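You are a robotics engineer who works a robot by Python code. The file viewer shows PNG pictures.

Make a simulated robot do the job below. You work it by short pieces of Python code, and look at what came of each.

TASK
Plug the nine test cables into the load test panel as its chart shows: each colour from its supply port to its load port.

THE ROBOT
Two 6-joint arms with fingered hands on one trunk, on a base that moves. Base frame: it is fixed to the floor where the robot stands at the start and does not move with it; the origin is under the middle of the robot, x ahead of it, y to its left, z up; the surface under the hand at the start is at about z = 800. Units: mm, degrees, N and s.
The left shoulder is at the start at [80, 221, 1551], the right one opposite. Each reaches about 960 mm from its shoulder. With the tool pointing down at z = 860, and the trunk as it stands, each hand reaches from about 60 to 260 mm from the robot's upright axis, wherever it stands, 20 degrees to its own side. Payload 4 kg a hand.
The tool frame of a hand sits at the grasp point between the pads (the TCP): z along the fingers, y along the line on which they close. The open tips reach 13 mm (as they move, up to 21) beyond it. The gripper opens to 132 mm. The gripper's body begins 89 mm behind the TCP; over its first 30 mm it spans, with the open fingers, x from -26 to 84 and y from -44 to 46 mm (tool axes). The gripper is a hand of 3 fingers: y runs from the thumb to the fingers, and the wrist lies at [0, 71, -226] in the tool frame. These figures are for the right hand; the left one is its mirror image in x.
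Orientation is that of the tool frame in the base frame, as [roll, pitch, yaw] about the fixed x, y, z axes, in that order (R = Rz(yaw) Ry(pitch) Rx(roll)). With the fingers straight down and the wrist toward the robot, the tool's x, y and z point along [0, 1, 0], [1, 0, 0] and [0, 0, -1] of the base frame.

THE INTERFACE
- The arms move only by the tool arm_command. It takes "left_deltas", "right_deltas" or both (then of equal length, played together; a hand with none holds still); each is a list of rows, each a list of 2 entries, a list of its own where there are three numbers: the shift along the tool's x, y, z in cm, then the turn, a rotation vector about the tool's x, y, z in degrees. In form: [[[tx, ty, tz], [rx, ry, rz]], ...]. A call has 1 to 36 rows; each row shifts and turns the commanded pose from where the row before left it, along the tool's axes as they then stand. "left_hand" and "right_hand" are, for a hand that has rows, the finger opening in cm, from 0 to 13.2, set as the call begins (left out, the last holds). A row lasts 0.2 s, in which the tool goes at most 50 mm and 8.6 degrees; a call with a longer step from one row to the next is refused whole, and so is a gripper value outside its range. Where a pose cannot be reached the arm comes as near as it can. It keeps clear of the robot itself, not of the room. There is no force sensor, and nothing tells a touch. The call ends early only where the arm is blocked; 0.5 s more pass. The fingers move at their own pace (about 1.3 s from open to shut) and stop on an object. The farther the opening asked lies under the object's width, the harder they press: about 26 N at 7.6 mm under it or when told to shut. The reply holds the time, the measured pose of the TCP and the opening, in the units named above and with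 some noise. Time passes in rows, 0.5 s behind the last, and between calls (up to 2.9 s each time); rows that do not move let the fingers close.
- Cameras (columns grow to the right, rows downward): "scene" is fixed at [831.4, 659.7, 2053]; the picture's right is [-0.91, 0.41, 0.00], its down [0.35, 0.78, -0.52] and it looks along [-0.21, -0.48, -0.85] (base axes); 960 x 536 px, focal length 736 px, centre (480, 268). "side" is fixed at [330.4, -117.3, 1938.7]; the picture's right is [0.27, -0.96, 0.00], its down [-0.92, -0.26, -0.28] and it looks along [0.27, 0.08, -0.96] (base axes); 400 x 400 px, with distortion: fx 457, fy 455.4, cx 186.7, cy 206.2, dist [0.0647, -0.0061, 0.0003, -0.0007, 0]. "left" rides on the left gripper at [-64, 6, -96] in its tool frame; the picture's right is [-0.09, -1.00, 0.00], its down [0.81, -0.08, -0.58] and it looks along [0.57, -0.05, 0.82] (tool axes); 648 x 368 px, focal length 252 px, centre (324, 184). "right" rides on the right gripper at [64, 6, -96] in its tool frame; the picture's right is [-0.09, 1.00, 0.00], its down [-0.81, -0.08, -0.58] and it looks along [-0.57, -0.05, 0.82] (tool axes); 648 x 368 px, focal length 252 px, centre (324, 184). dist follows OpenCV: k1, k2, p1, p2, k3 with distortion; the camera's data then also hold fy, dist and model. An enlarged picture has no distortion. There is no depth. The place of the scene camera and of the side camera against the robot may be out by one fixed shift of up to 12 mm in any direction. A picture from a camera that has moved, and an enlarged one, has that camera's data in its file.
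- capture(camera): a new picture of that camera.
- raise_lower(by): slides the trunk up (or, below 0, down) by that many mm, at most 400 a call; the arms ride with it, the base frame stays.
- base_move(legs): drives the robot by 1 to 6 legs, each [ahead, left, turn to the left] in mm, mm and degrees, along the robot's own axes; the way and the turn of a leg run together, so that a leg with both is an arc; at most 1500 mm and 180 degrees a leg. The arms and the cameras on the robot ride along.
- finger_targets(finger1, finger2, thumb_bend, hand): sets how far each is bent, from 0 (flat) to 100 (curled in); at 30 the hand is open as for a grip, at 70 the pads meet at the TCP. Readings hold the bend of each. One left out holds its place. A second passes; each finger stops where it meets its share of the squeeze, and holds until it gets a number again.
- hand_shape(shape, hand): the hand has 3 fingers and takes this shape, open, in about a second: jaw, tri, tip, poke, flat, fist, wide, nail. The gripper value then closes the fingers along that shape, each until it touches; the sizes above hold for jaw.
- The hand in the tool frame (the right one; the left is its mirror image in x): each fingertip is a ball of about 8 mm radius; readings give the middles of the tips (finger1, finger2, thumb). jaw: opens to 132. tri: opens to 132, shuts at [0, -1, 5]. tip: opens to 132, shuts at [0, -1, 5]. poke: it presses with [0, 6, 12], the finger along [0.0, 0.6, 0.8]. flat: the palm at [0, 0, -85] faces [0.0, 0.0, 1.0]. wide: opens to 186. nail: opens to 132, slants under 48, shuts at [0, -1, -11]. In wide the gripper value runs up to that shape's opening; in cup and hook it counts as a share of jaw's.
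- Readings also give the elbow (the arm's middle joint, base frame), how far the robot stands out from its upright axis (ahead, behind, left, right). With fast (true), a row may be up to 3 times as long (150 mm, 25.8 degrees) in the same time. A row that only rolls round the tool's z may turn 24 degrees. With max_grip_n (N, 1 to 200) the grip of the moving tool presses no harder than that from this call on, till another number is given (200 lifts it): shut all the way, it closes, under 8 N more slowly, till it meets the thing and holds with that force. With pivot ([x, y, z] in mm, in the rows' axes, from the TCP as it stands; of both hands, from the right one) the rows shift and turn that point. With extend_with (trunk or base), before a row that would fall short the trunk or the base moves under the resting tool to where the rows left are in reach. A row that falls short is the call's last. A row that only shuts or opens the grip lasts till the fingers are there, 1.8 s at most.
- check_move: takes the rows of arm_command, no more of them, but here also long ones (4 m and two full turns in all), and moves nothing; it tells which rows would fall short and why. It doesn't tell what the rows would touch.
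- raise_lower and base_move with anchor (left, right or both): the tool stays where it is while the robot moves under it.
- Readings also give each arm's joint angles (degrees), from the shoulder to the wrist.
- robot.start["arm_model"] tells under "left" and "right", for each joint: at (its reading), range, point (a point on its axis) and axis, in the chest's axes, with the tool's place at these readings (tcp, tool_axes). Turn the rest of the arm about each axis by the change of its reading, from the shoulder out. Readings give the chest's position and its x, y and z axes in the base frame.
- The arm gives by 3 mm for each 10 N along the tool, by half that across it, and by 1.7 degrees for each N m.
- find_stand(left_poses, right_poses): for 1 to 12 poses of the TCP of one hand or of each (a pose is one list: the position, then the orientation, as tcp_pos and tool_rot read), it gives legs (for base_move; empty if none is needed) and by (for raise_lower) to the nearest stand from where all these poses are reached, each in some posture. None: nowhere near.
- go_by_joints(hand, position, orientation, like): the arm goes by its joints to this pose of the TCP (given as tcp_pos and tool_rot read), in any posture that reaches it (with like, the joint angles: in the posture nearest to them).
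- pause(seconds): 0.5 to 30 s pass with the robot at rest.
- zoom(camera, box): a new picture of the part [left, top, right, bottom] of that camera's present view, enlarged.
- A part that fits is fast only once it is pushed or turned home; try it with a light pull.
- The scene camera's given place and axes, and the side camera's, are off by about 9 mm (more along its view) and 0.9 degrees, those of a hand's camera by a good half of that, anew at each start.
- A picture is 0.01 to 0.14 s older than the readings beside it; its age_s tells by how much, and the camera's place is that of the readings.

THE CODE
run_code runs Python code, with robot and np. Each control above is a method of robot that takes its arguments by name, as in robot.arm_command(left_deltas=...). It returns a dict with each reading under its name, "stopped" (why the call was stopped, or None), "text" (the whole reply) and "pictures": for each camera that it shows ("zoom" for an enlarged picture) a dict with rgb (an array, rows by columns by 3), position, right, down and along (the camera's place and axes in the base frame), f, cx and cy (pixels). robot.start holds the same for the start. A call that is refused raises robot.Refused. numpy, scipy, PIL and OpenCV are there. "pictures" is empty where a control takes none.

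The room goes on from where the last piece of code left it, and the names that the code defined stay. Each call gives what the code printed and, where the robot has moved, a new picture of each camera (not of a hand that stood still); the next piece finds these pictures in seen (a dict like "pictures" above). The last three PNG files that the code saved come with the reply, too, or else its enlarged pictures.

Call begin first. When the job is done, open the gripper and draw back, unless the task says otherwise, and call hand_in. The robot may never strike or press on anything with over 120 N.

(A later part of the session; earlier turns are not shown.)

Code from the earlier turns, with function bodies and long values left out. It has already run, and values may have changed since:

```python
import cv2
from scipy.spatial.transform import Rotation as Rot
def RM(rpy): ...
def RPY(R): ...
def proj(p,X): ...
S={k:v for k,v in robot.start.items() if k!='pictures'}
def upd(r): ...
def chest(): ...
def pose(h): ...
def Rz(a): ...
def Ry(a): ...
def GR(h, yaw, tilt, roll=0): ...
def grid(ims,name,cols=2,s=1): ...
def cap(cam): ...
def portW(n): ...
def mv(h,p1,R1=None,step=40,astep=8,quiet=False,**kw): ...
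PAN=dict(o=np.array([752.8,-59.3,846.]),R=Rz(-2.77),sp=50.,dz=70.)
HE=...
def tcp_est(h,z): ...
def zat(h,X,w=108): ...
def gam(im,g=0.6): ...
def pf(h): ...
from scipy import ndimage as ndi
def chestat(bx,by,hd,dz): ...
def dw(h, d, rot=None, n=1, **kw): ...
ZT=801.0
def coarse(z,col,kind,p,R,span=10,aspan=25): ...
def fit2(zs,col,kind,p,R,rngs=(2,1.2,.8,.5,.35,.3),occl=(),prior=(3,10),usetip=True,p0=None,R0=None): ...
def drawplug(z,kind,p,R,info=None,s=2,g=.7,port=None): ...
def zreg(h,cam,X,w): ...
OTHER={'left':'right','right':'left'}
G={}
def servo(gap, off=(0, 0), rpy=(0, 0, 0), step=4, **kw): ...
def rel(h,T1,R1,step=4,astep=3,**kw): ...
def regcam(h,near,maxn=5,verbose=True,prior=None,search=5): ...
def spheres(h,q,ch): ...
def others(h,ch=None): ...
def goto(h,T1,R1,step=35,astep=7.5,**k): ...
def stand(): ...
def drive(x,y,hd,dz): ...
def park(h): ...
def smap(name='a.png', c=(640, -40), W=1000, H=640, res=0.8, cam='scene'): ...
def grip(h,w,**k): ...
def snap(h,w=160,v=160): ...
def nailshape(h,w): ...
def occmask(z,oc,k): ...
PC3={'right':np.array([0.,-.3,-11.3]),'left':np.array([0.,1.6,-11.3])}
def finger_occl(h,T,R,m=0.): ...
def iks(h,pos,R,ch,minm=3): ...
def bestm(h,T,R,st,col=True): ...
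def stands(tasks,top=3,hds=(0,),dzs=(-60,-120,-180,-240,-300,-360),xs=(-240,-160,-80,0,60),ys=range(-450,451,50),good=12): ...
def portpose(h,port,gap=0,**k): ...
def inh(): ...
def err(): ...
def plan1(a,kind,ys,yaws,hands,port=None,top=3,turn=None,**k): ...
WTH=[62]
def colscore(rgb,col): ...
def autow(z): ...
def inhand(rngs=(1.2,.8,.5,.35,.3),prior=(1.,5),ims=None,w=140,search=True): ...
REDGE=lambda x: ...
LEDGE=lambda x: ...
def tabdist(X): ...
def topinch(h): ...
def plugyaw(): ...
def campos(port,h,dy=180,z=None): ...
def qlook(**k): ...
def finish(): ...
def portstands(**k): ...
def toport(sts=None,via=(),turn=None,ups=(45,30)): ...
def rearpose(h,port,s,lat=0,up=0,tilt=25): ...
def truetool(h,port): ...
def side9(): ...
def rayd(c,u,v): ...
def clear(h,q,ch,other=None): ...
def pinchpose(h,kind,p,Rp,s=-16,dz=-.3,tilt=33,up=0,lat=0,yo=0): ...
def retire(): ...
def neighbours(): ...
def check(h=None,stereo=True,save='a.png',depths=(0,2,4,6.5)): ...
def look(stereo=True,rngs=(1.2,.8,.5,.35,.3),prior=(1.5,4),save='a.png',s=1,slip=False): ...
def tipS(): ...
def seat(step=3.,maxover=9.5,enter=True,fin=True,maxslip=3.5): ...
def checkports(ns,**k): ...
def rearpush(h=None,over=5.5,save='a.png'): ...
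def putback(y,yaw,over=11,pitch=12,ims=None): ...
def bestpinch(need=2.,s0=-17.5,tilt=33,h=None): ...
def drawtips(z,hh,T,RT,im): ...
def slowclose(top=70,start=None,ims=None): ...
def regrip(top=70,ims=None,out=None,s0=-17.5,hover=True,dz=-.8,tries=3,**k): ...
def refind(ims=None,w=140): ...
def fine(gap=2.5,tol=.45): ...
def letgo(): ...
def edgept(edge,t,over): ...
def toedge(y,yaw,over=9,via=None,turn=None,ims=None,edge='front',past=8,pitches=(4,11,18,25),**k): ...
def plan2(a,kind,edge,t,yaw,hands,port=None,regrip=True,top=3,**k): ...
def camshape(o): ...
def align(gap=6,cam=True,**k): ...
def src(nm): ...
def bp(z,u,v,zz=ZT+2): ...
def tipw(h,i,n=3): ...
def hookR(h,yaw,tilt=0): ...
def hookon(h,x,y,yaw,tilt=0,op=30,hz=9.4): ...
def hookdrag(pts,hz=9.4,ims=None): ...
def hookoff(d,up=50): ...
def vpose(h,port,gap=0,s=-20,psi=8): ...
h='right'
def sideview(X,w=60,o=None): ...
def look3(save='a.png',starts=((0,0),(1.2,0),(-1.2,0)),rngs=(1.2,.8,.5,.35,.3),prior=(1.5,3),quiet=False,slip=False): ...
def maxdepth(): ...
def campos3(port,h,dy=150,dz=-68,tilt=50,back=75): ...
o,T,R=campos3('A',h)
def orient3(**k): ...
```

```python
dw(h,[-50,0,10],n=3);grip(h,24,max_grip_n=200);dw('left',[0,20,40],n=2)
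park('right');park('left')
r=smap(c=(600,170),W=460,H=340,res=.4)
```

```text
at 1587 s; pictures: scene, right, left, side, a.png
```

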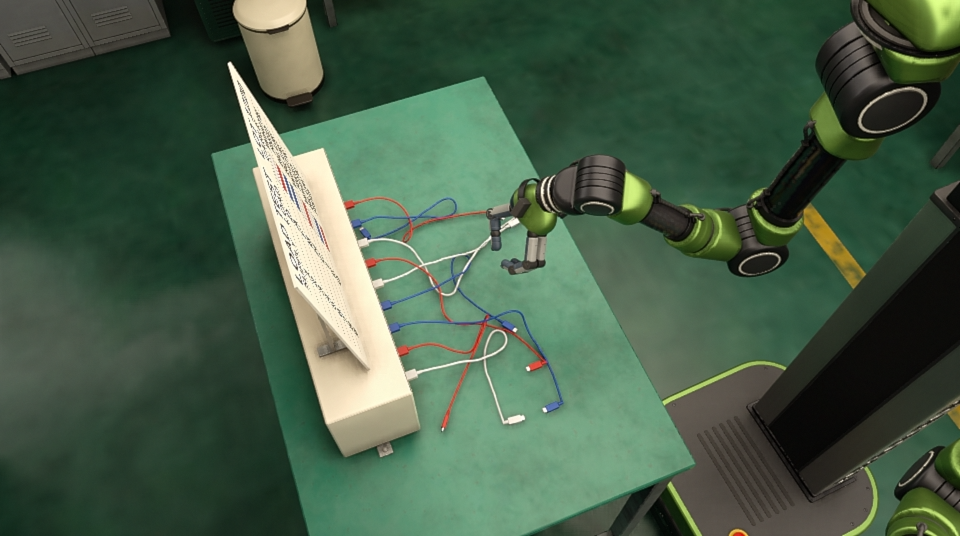

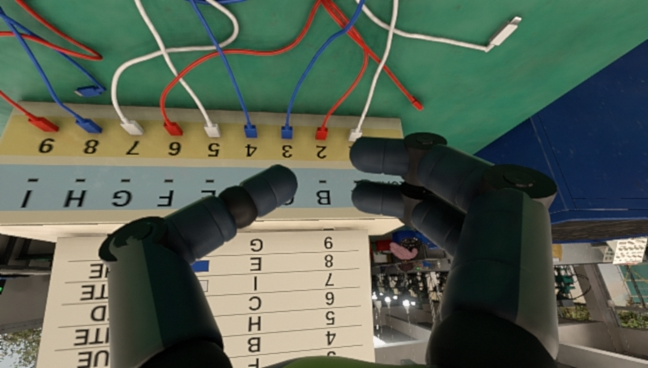

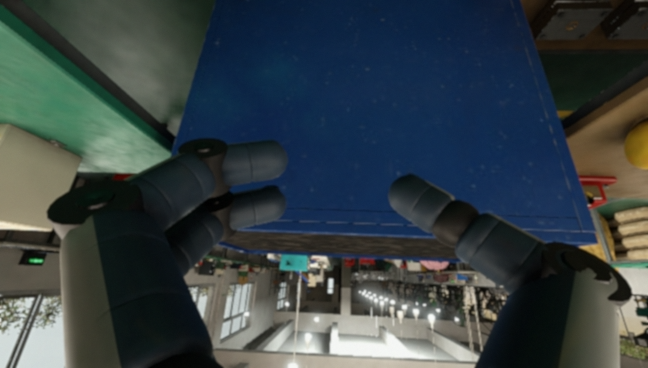

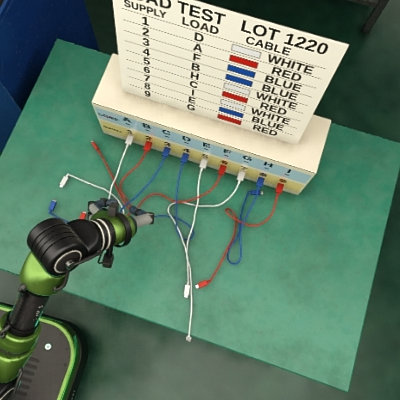

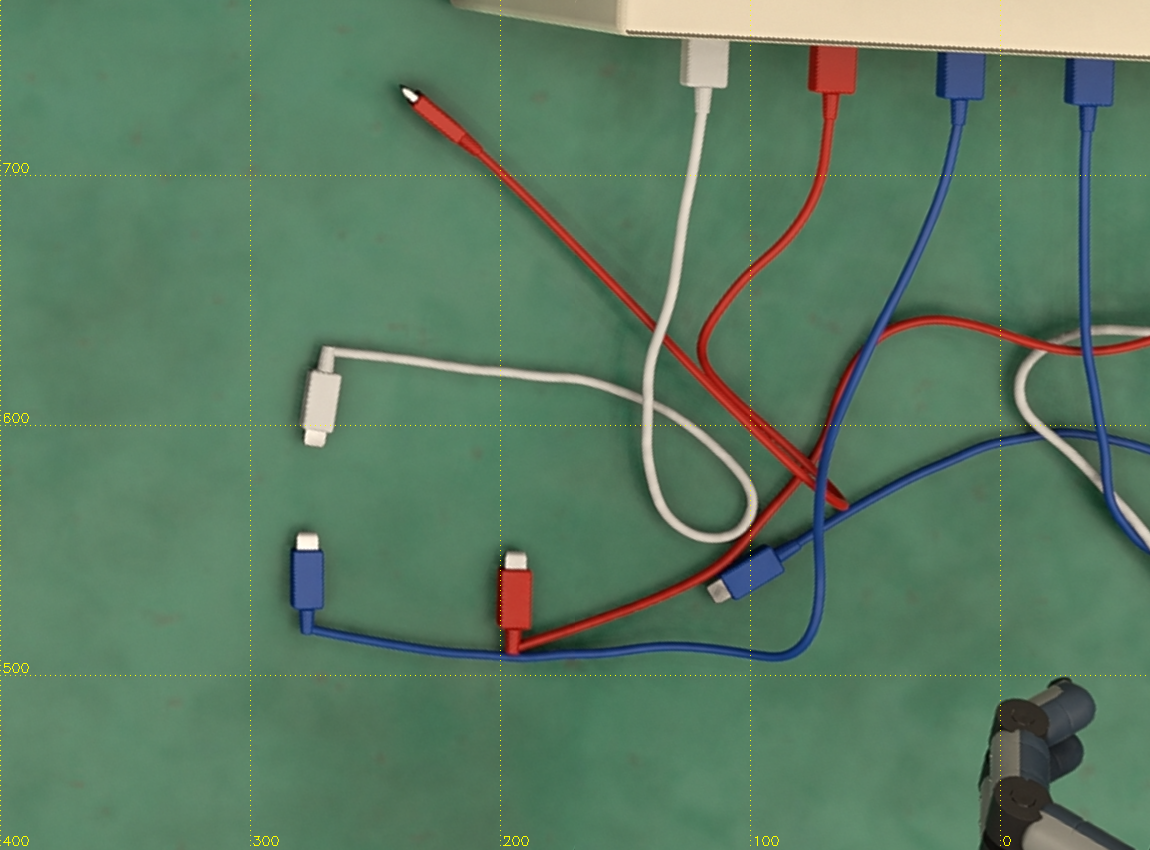

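```python
def leanplug(J,yaw,pitch):
    Rp=Rz(yaw)@Ry(pitch);return np.array([J[0],J[1],ZT+1.2+42.5*np.sin(np.radians(pitch))])+Rp@[36,0,0],Rp
def cordpose(h,x,y,yaw,hz,tilt=0):
    R=GR(h,yaw,tilt);return np.array([x,y,ZT+hz])-R@PC3[h],R
pp,Rp=leanplug((628,269),174,35)
tasks=[('right',*cordpose('right',623,200,86,10)),('right',*cordpose('right',623,200,86,45)),('right',*cordpose('right',623,200,86,22,25)),('left',*pinchpose('left','C',pp,Rp)),('left',*pinchpose('left','C',pp,Rp,up=40))]
sts=stands(tasks,top=6,good=20,dzs=(0,-60,-120,-180));print(sts)
st=sts[0][0];ch=chestat(*st)
for tl in(25,35,45):
  for d in(60,70,85):
    q2=iks('right',*cordpose('right',623,269-d,86,22,tl),ch)[0];X,r,_,_=spheres('right',q2,ch)
    q1=iks('left',*tasks[3][1:],ch)[0];X1,r1,_,_=spheres('left',q1,ch);D=np.linalg.norm(X1[:,None]-X[None],axis=2)-r1[:,None]-r[None];i=np.unravel_index(D.argmin(),D.shape)
    print(tl,d,round(D.min()),i,np.round(q1),np.round(q2))
print(stands([('left',*portpose('left','D')),('left',*portpose('left','D',50)),campos('D','left')],top=4))
```

```text
[((0, 150, 0, -180), 27), ((0, 200, 0, -180), 19), ((0, 100, 0, -180), 24), ((60, 100, 0, -180), 21), ((60, 100, 0, -120), 21), ((0, 200, 0, -120), 18)]
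25 60 0 (np.int64(12), np.int64(6)) [ -2.  19.   0.  79.  43. -82. 109.] [ -23.   20.    0.   74.    0.  -48. -144.]
25 70 6 (np.int64(12), np.int64(6)) [ -2.  19.   0.  79.  43. -82. 109.] [ -22.   19.    0.   75.    1.  -48. -146.]
25 85 19 (np.int64(12), np.int64(6)) [ -2.  19.   0.  79.  43. -82. 109.] [ -20.   18.    0.   76.    3.  -49. -148.]
35 60 3 (np.int64(12), np.int64(6)) [ -2.  19.   0.  79.  43. -82. 109.] [ -19.   17.    0.   74.   13.  -42. -149.]
35 70 10 (np.int64(12), np.int64(6)) [ -2.  19.   0.  79.  43. -82. 109.] [ -18.   17.    0.   75.   14.  -42. -151.]
35 85 23 (np.int64(12), np.int64(6)) [ -2.  19.   0.  79.  43. -82. 109.] [ -16.   16.    0.   76.   16.  -43. -153.]
45 60 7 (np.int64(12), np.int64(6)) [ -2.  19.   0.  79.  43. -82. 109.] [ -16.   16.    0.   72.   29.  -36. -158.]
45 70 14 (np.int64(12), np.int64(6)) [ -2.  19.   0.  79.  43. -82. 109.] [ -15.   16.    0.   73.   30.  -37. -159.]
45 85 27 (np.int64(12), np.int64(6)) [ -2.  19.   0.  79.  43. -82. 109.] [ -13.   15.    0.   74.   32.  -38. -162.]
[((0, -50, 0, -120), 16), ((0, -150, 0, -180), 13), ((0, -100, 0, -120), 17), ((0, -200, 0, -180), 15)]
at 1587 s; pictures: none, as the robot has not moved
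```

```python
open('cord1.py','w').write('''
def leanplug(J,yaw,pitch):
    Rp=Rz(yaw)@Ry(pitch);return np.array([J[0],J[1],ZT+1.2+42.5*np.sin(np.radians(pitch))])+Rp@[36,0,0],Rp
def cordpose(h,x,y,yaw,hz,tilt=0):
    R=GR(h,yaw,tilt);return np.array([x,y,ZT+hz])-R@PC3[h],R
def findcord(h,col,x,y,yaw,zc=1.8,half=14,span=14):
    z=zat(h,np.array([x,y,ZT+zc]),190);G['T'],G['RT']=z['T'];R=Rz(yaw);c=np.array([x,y,ZT+zc]);P=[]
    sc=colscore(cv2.GaussianBlur(z['rgb'],(0,0),1.2),col).astype(np.float32);oc=occmask(z,finger_occl(h,*z['T'],m=1),1);sc[oc]=-1
    ts=np.arange(-span,span,.2)
    for s in np.arange(-half,half+.1,2):
        uv=proj(z,c+np.outer(ts,R[:,1])+R[:,0]*s).astype(np.float32);m=cv2.remap(sc,uv[None,:,0],uv[None,:,1],cv2.INTER_LINEAR)[0]>0
        lab,n=ndi.label(m);runs=[ts[lab==i+1] for i in range(n)];runs=[r for r in runs if 2.2<r[-1]-r[0]<6]
        if runs: r=min(runs,key=lambda r:abs(r.mean()));P.append((s,r.mean(),r[-1]-r[0]))
    P=np.array(P);im=gam(z['rgb'])
    if len(P)<5: grid([im[::-1,::-1]],'a.png',1);raise RuntimeError('cord not found')
    k=np.ones(len(P),bool)
    for _ in range(3): a,b=np.polyfit(P[k,0],P[k,1],1);e=np.abs(P[:,1]-a*P[:,0]-b);k=e<max(.8,np.median(e)*2)
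    for s,t,w in P[k]: cv2.circle(im,tuple(int(v) for v in proj(z,c+R@[s,t,0])),2,(255,0,255),-1)
    c=c+R[:,1]*b;yaw=yaw+np.degrees(np.arctan(a));print(' cord',np.round(c,1),'yaw %.1f'%yaw,'n',k.sum(),'dia %.1f'%np.median(P[:,2]));return c,yaw,im[::-1,::-1].copy()
''');exec(open('cord1.py').read())
drive(0,150,0,-180)
h='right';G['h']=h;nailshape(h,16)
goto(h,*cordpose(h,622,192,86,45))
c,yw,im=findcord(h,'white',622,192,86);ims=[im]
rel(h,*cordpose(h,c[0],c[1],yw,20),step=10)
c,yw,im=findcord(h,'white',c[0],c[1],yw);ims.append(im);grid(ims,'a.png',2);pf(h)
```

```text
stand [   1.8  152.9    0.1 -184.2]
 cord [620.3 192.1 802.8] yaw 84.1 n 15 dia 3.4
 cord [619.4 192.2 802.8] yaw 84.0 n 15 dia 3.4
[71.0, 71.0, 51.0] [[11.6, 15.8, -11.4], [-12.1, 15.4, -11.0], [0.0, -17.6, -12.4]] 16.1 nail
at 1597 s; pictures: scene, right, left, side, a.png
```

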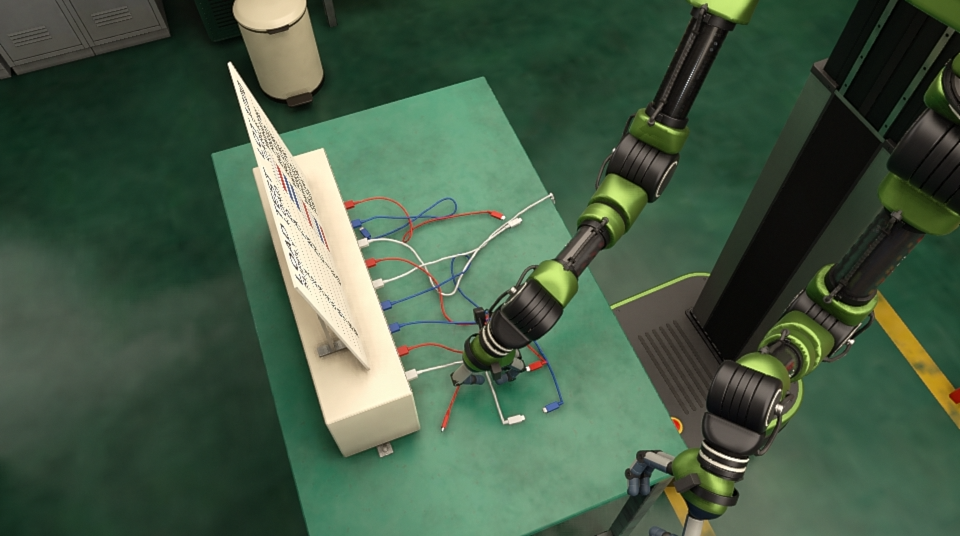

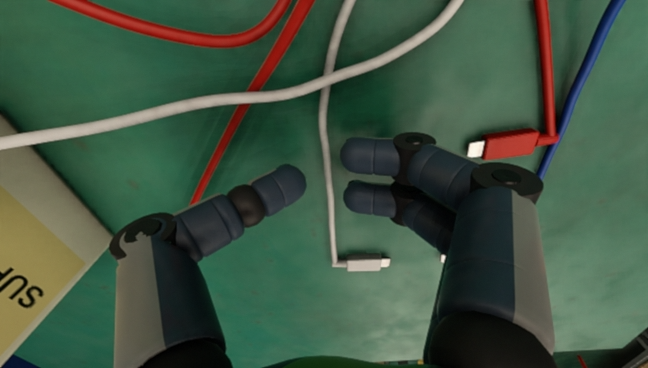

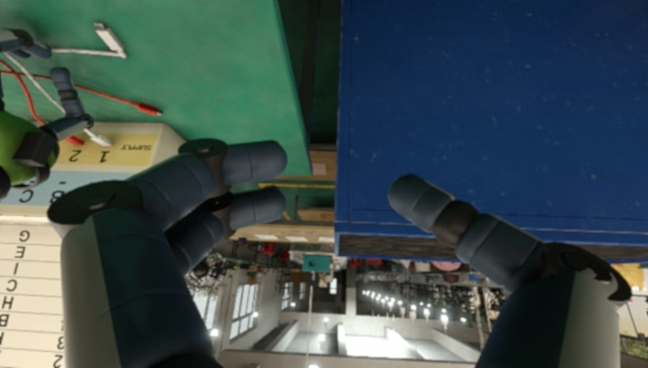

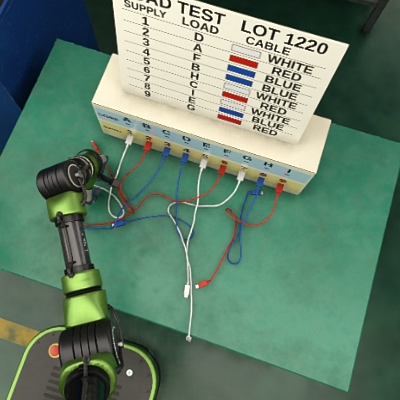

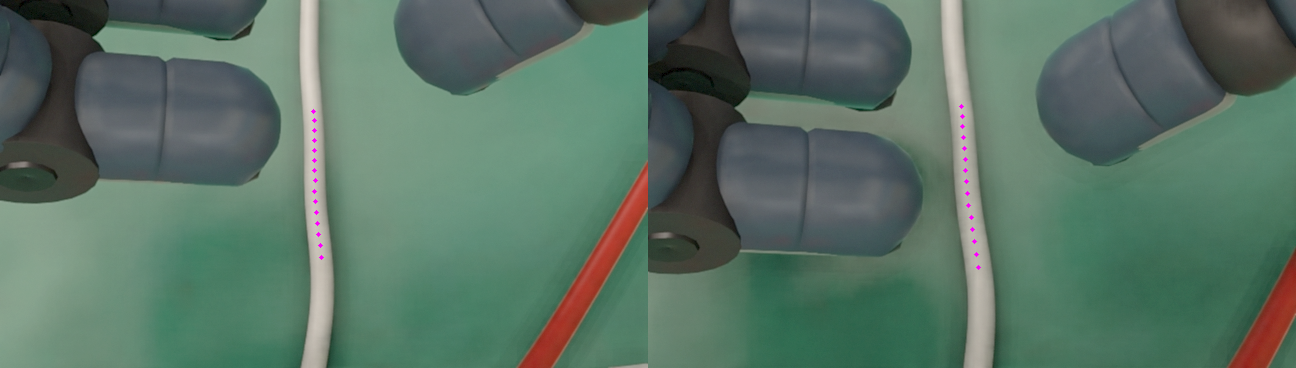

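```python
def hz3(h,n=3): return np.mean([(lambda T,R:(T+R@PC3[h])[2]-ZT)(*tcp_est(h,cap(h))) for i in range(n)])
rel(h,*cordpose(h,c[0],c[1],yw,11),step=3);a=hz3(h);print(a)
dw(h,[0,0,8.3-a],n=3);print(hz3(h));pf(h);ims=[snap(h,160,175)]
grip(h,0,max_grip_n=5);pf(h);ims.append(snap(h,160,175))
dw(h,[0,0,8],n=2);pf(h);ims.append(snap(h,160,175))
dw(h,[0,0,10],n=2);pf(h);ims.append(snap(h,160,175));grid(ims,'a.png',2)
```

```text
11.852704090170391
8.47632715850682
[71.0, 71.0, 51.0] [[11.6, 15.8, -11.4], [-12.1, 15.4, -11.0], [0.0, -17.6, -12.4]] 16.1 nail
[76.0, 76.0, 60.0] [[12.5, 4.8, -11.2], [-12.2, 5.9, -11.6], [0.1, -6.2, -13.8]] 0.0 nail
[76.0, 76.0, 60.0] [[12.5, 4.8, -11.2], [-12.7, 5.0, -10.6], [0.1, -6.2, -13.8]] 0.0 nail
[76.0, 76.0, 60.0] [[12.5, 4.8, -11.2], [-12.7, 5.0, -10.6], [0.1, -6.2, -13.8]] 0.0 nail
at 1602 s; pictures: scene, right, side, a.png
```

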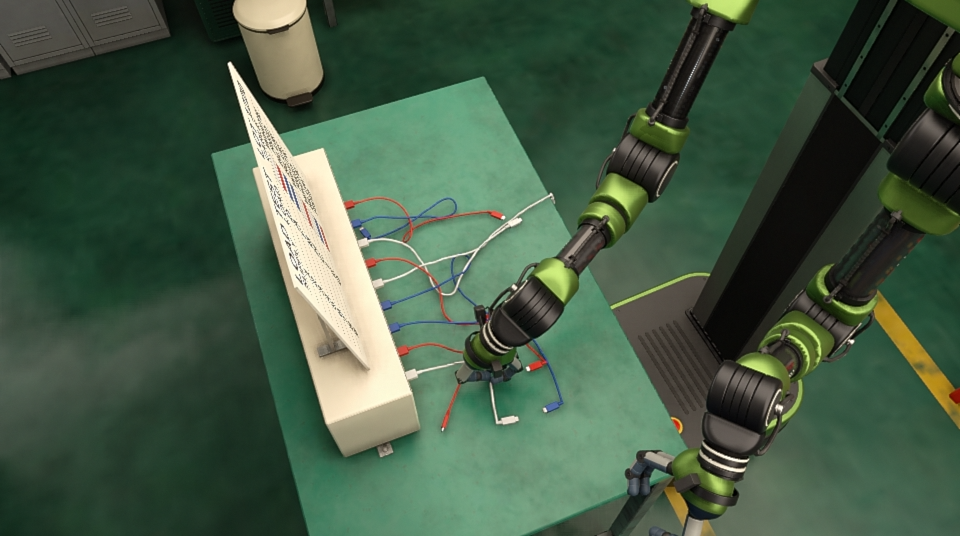

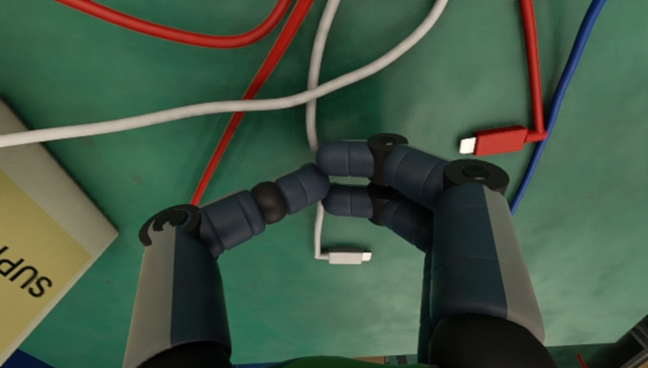

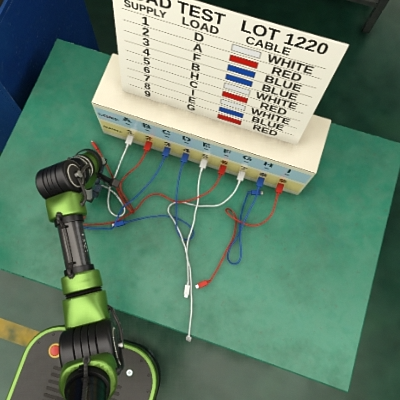

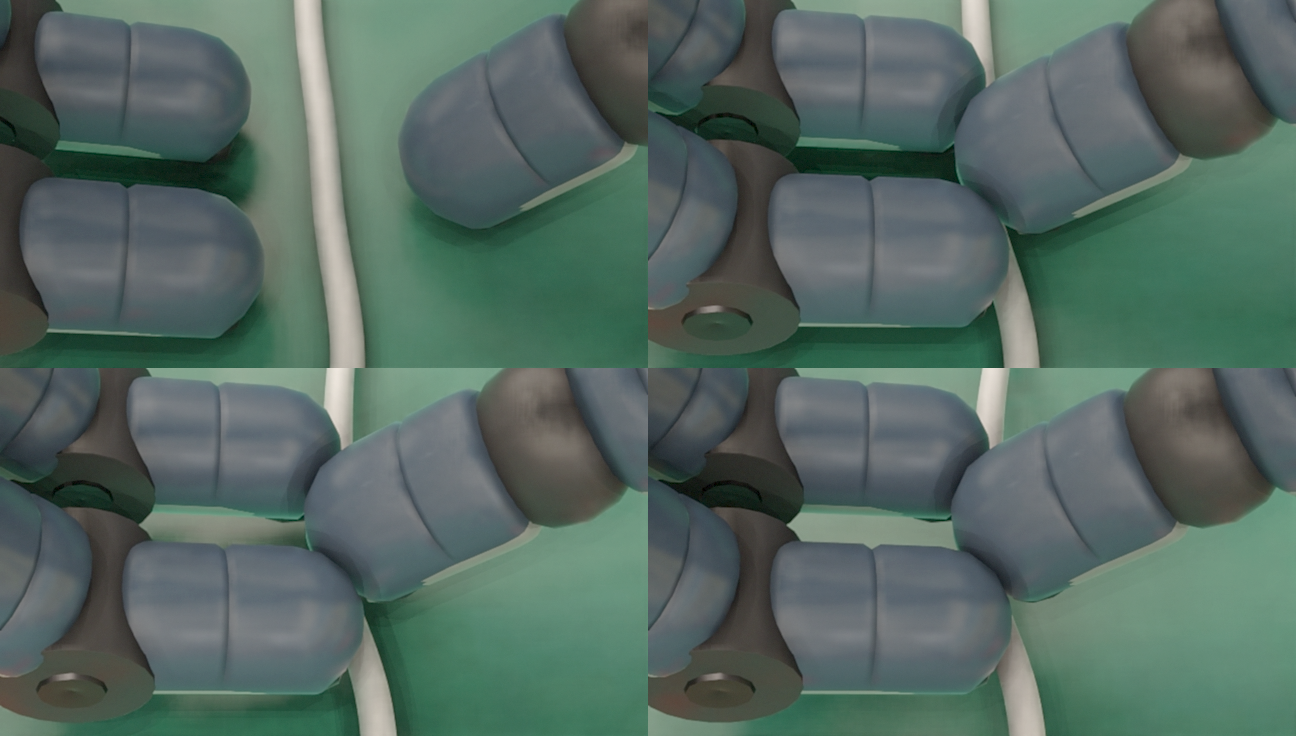

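```python
T,R=pose(h);c3=T+R@PC3[h];print(c3)
mv(h,*cordpose(h,c3[0]+6,c3[1],yw,24,28),step=5,astep=3,quiet=True)
pf(h);ims=[snap(h,300,200)]
pp,Rp=leanplug((640,262),176,35)
G.update(h='left',kind='C',col='white');topinch('left')
T,R=pinchpose('left','C',pp,Rp);goto('left',T+[0,0,45],R)
ims.append(gam(zat('left',pp+Rp@[-20,0,0],220)['rgb'])[::-1,::-1]);grid(ims,'a.png',2)
```

```text
[621.42 192.59 826.1 ]
[76.0, 76.0, 61.0] [[12.4, 5.1, -12.6], [-12.5, 5.3, -12.1], [-0.3, -5.3, -12.8]] 0.0 nail
at 1619 s; pictures: scene, right, left, side, a.png
```

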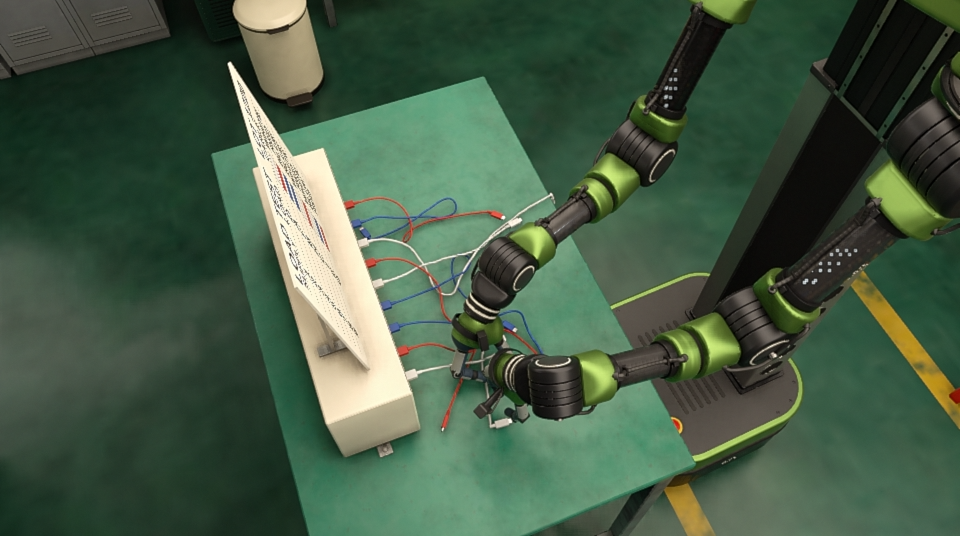

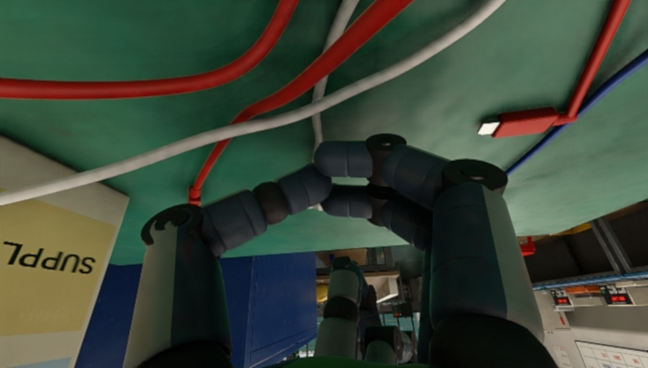

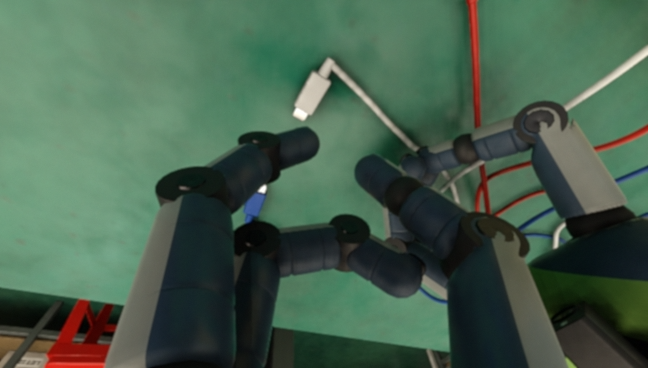

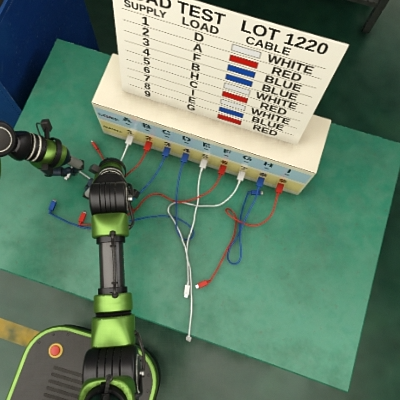

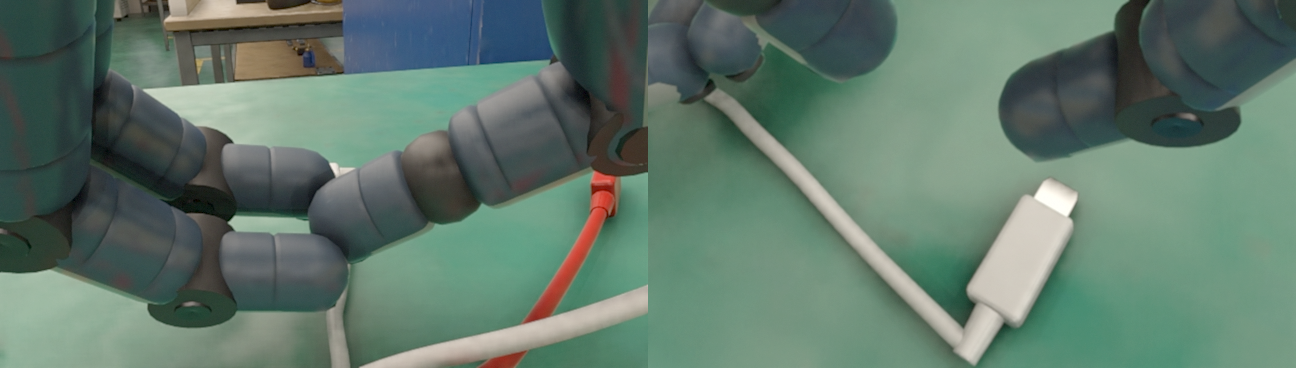

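```python
open('cord2.py','w').write('''
def findlean(h,col,p,R,w=150,span=10,aspan=20,pitches=(0,12,24,36,48),ims=None):
    z=zat(h,p+R@[-12,0,0],w);oc=finger_occl(h,*z['T'],m=1);autow(z);yaw=RPY(R)[2];c=p+R@[-12,0,0];best=None
    for pt in pitches:
        Rp=Rz(yaw)@Ry(pt);zc=ZT+max(3.2,1.+18.5*np.sin(np.radians(pt)));d=c-z['position'];c1=c+d*(zc-c[2])/d[2]
        sc,p1,R1=coarse(z,col,'C',c1+Rp@[12,0,0],Rp,span,aspan)
        r=fit2([z],col,'C',p1,R1,rngs=(2,1.2,.8,.5,.35,.3),occl=oc,prior=(2,8))
        if best is None or r[2]['inl']>best[2]['inl']: best=r
    p,R,inf=best;WTH[0]=62;G.update(h=h,col=col,kind='C',p=p,R=R,T=z['T'][0],RT=z['T'][1],z=z,inf=inf)
    print(' plug',np.round(p,1),np.round(RPY(R),1),inf['n'],inf['inl'],'tip h %.1f pinch h %.1f'%((p+R@[6.5,0,0])[2]-ZT,(p+R@[-17,0,0])[2]-ZT))
    im=drawplug(z,'C',p,R,inf,s=1)
    if ims is not None: ims.append(im)
    return im
''');exec(open('cord2.py').read())
w=cap('left');c=bp(w,313,92,ZT+4);print(c);ims=[]
Rp=Rz(176);findlean('left','white',c+Rp@[12,0,0],Rp,ims=ims)
for k in range(2):
    dw('right',[0,0,12],n=3);findlean('left','white',G['p'],G['R'],ims=ims)
grid(ims,'a.png',2)
```

```text
[636.   267.99 805.  ]
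 plug [621.  275.8 803.7] [ -0.9   2.9 172.6] 119 112 tip h 2.4 pinch h 3.6
 plug [621.1 275.8 803.7] [ -0.5   3.3 172.7] 119 112 tip h 2.3 pinch h 3.7
 plug [621.  275.8 803.2] [ -1.8   1.9 172.5] 118 111 tip h 2.0 pinch h 2.8
at 1621 s; pictures: scene, right, side, a.png
```

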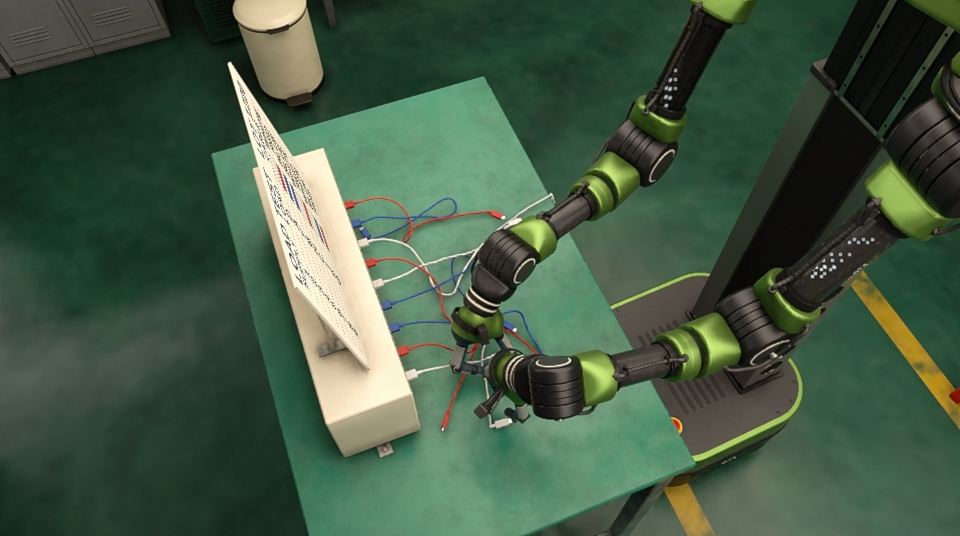

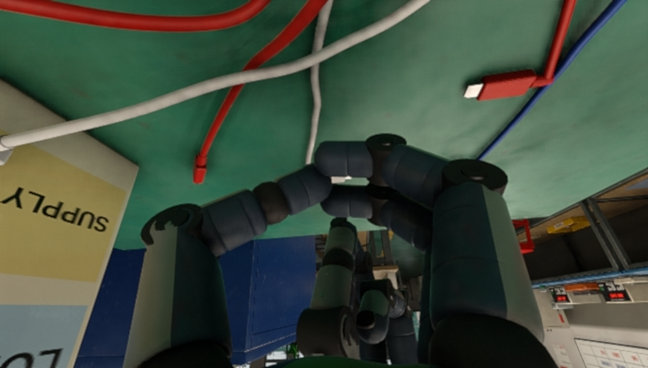

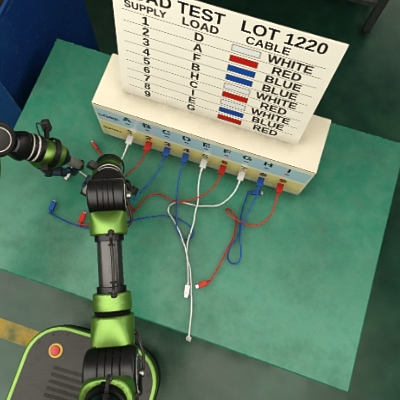

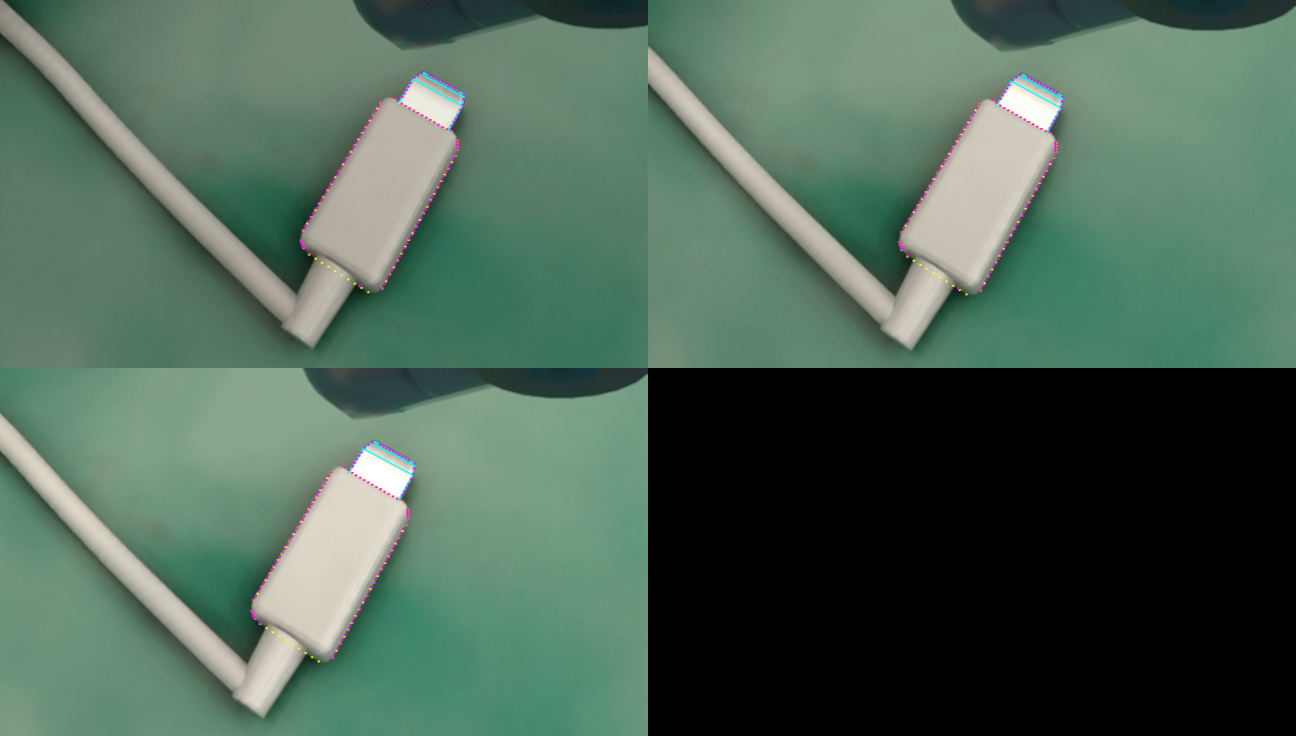

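```python
h='right';grip(h,16,max_grip_n=200)
T,R=cordpose(h,620,190,84,40);q=iks(h,T,R,chest())[0];print(clear(h,q,chest(),others(h))[:3])
dw('left',[0,15,0],n=2)
goto(h,T,R)
c,yw,im=findcord(h,'white',622,190,84);rel(h,*cordpose(h,c[0],c[1],yw,20),step=10)
c,yw,im=findcord(h,'white',c[0],c[1],yw);rel(h,*cordpose(h,c[0],c[1],yw,11),step=3);a=hz3(h);cmd=a
for k in range(5):
    dw(h,[0,0,-1],n=1);cmd-=1;print('cmd %.1f meas %.1f'%(cmd,hz3(h)),S[h+'_fingertips'])
ims=[snap(h,160,175),sideview(c+[0,0,6],90,'left')];grid(ims,'a.png',2)
```

```text
(np.float64(14.64529786318576), np.float64(79.163829361163), np.float64(-7.078904276558184))
 cord [627.8 189.4 802.8] yaw 78.7 n 15 dia 3.4
 cord [627.7 189.4 802.8] yaw 78.9 n 15 dia 3.4
cmd 10.1 meas 11.0 [[12.1, 16.3, -10.6], [-12.3, 15.8, -10.8], [0.5, -17.3, -11.7]]
cmd 9.1 meas 8.8 [[12.1, 16.3, -10.6], [-12.3, 15.8, -10.8], [0.5, -17.3, -11.7]]
cmd 8.1 meas 8.5 [[12.1, 16.3, -10.6], [-12.3, 15.8, -10.8], [0.5, -17.3, -11.7]]
cmd 7.1 meas 8.8 [[12.1, 16.3, -10.6], [-12.3, 15.8, -10.8], [0.1, -16.5, -12.0]]
cmd 6.1 meas 8.5 [[12.1, 16.3, -10.6], [-12.3, 15.8, -10.8], [0.1, -16.5, -12.0]]
at 1630 s; pictures: scene, right, left, side, a.png
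```

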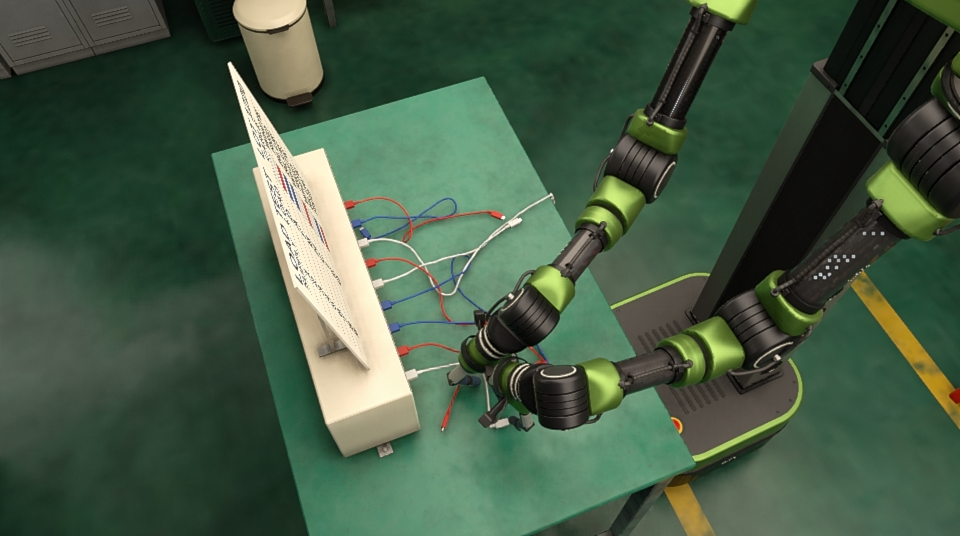

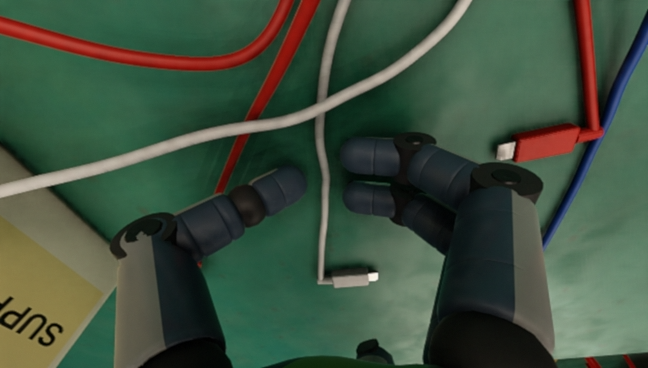

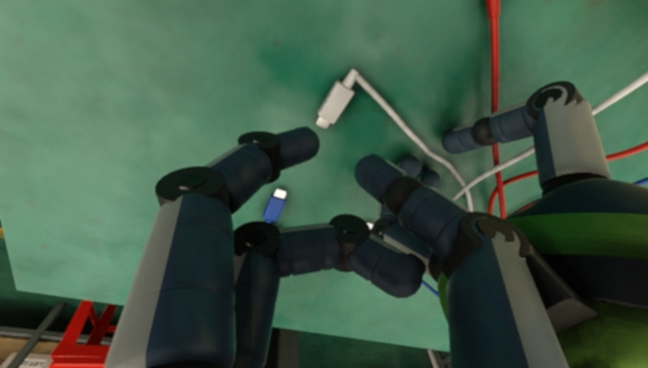

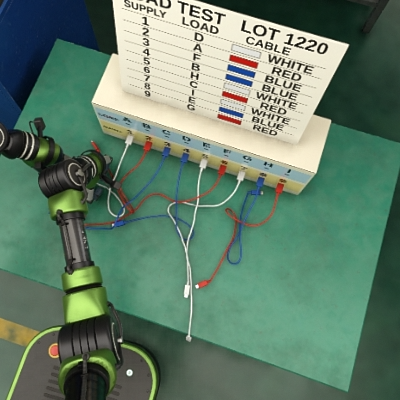

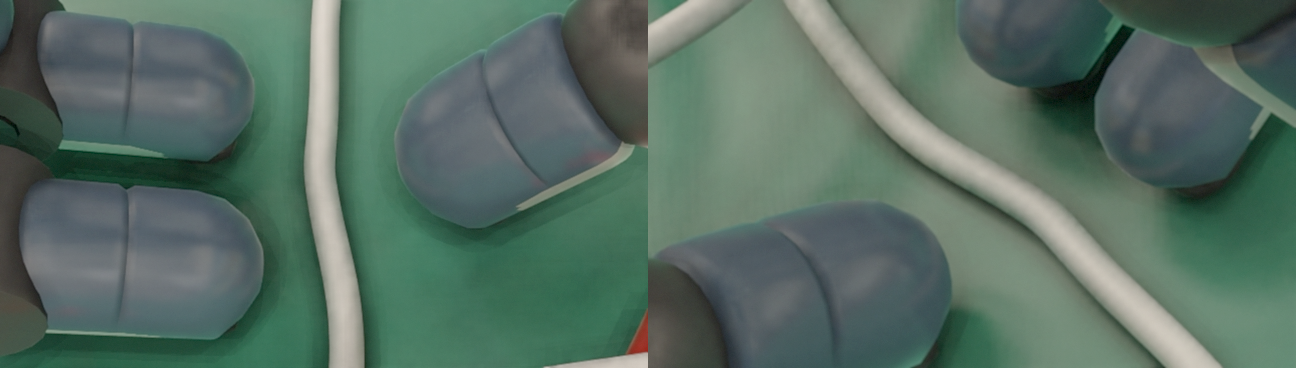

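```python
grip(h,0,max_grip_n=5);pf(h);ims=[snap(h,160,175),sideview(c+[0,0,6],90,'left')]
dw(h,[0,0,8],n=2);dw(h,[0,0,10],n=2);pf(h);ims+=[snap(h,160,175),sideview(c+[0,0,20],90,'left')]
grid(ims,'a.png',2)
```

```text
[76.0, 76.0, 61.0] [[12.1, 3.2, -9.2], [-11.9, 3.6, -8.8], [0.7, -5.8, -11.0]] 0.0 nail
[76.0, 76.0, 61.0] [[12.0, 3.0, -10.2], [-12.6, 3.1, -10.8], [-0.2, -6.9, -11.8]] 0.0 nail
at 1633 s; pictures: scene, right, side, a.png
```

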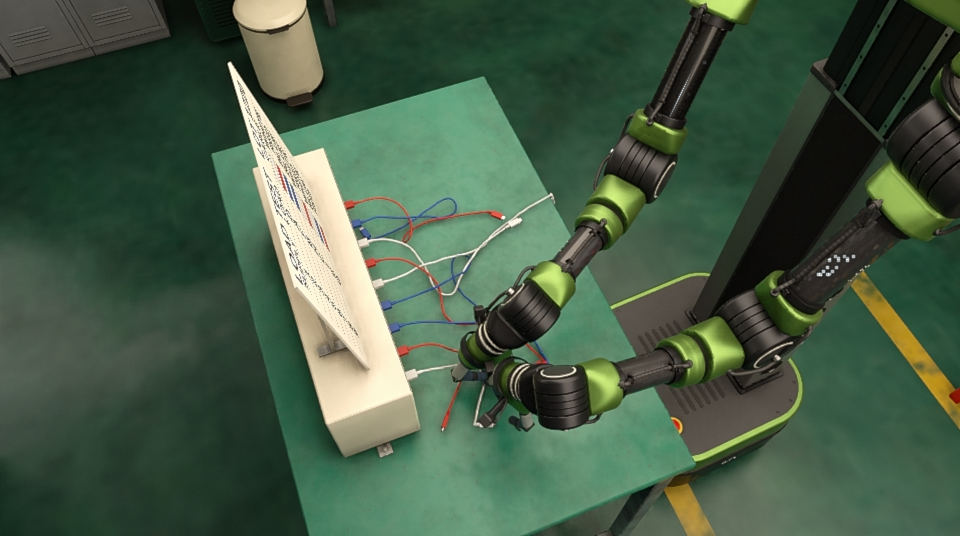

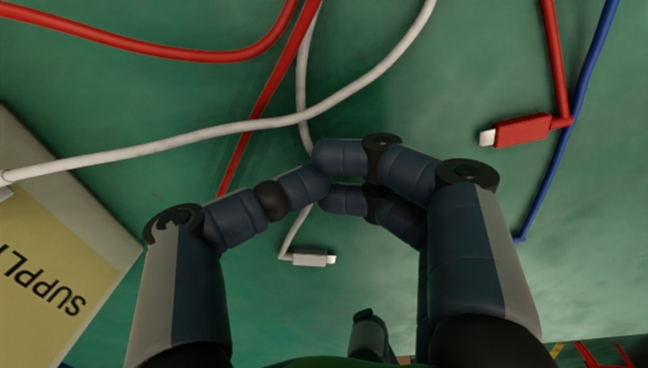

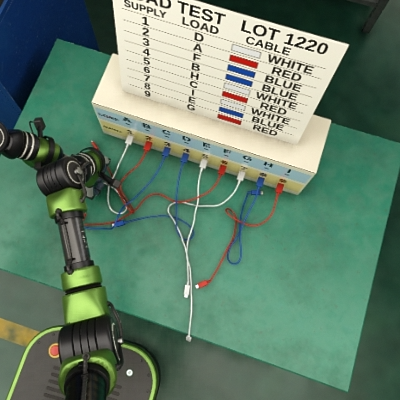

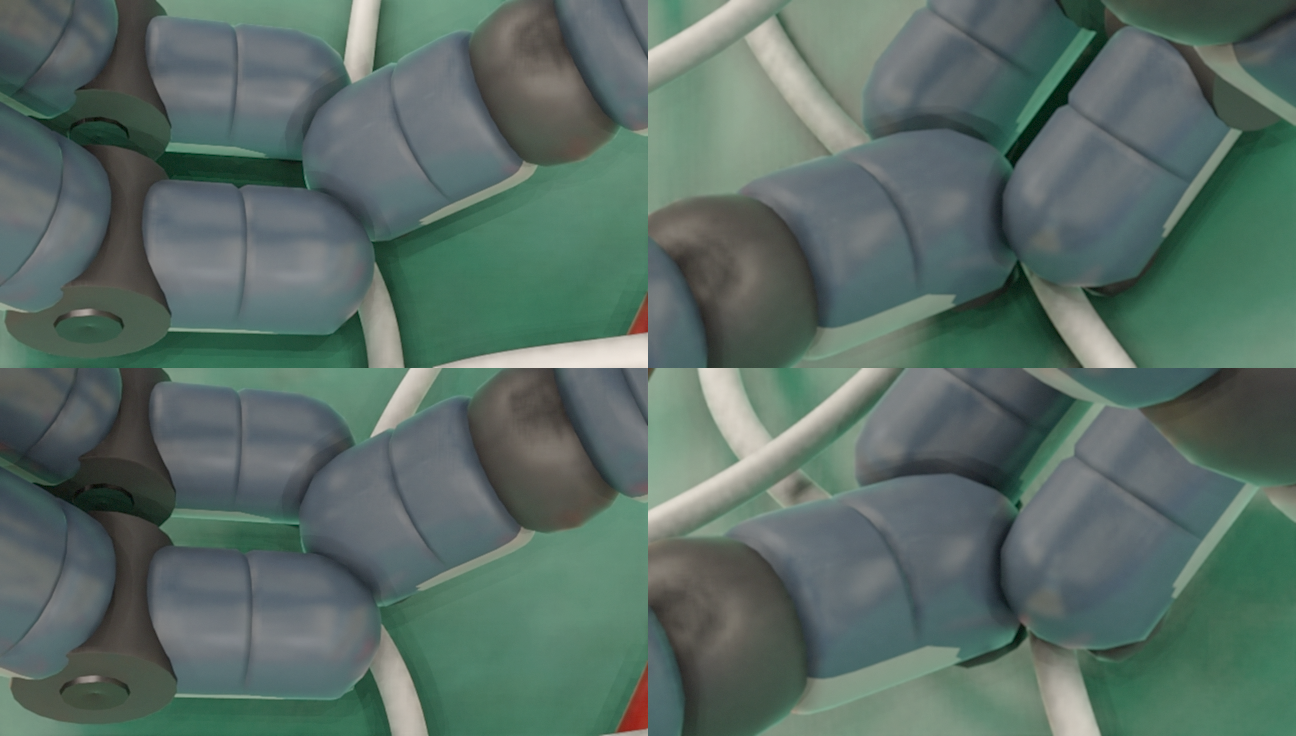

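```python
w=cap('right');c=bp(w,310,260,ZT+4);print(c);ims=[]
Rp=Rz(168);findlean('left','white',c+Rp@[12,0,0],Rp,ims=ims)
for k in range(3):
    dw('right',[0,0,10],n=3);findlean('left','white',G['p'],G['R'],ims=ims)
grid(ims,'a.png',2)
```

```text
[654.75 252.53 805.  ]
 plug [647.4 267.3 804.1] [ -1.4   3.3 159.5] 122 114 tip h 2.7 pinch h 4.1
 plug [650.2 265.1 804.1] [ -1.3   5.4 155.1] 123 112 tip h 2.5 pinch h 4.7
 plug [651.7 264.4 804.8] [ -1.   16.  152.6] 115 110 tip h 2.0 pinch h 8.5
 plug [654.  262.4 804.8] [ -0.1  24.  148.5] 117 115 tip h 1.2 pinch h 10.8
at 1636 s; pictures: scene, right, side, a.png
```

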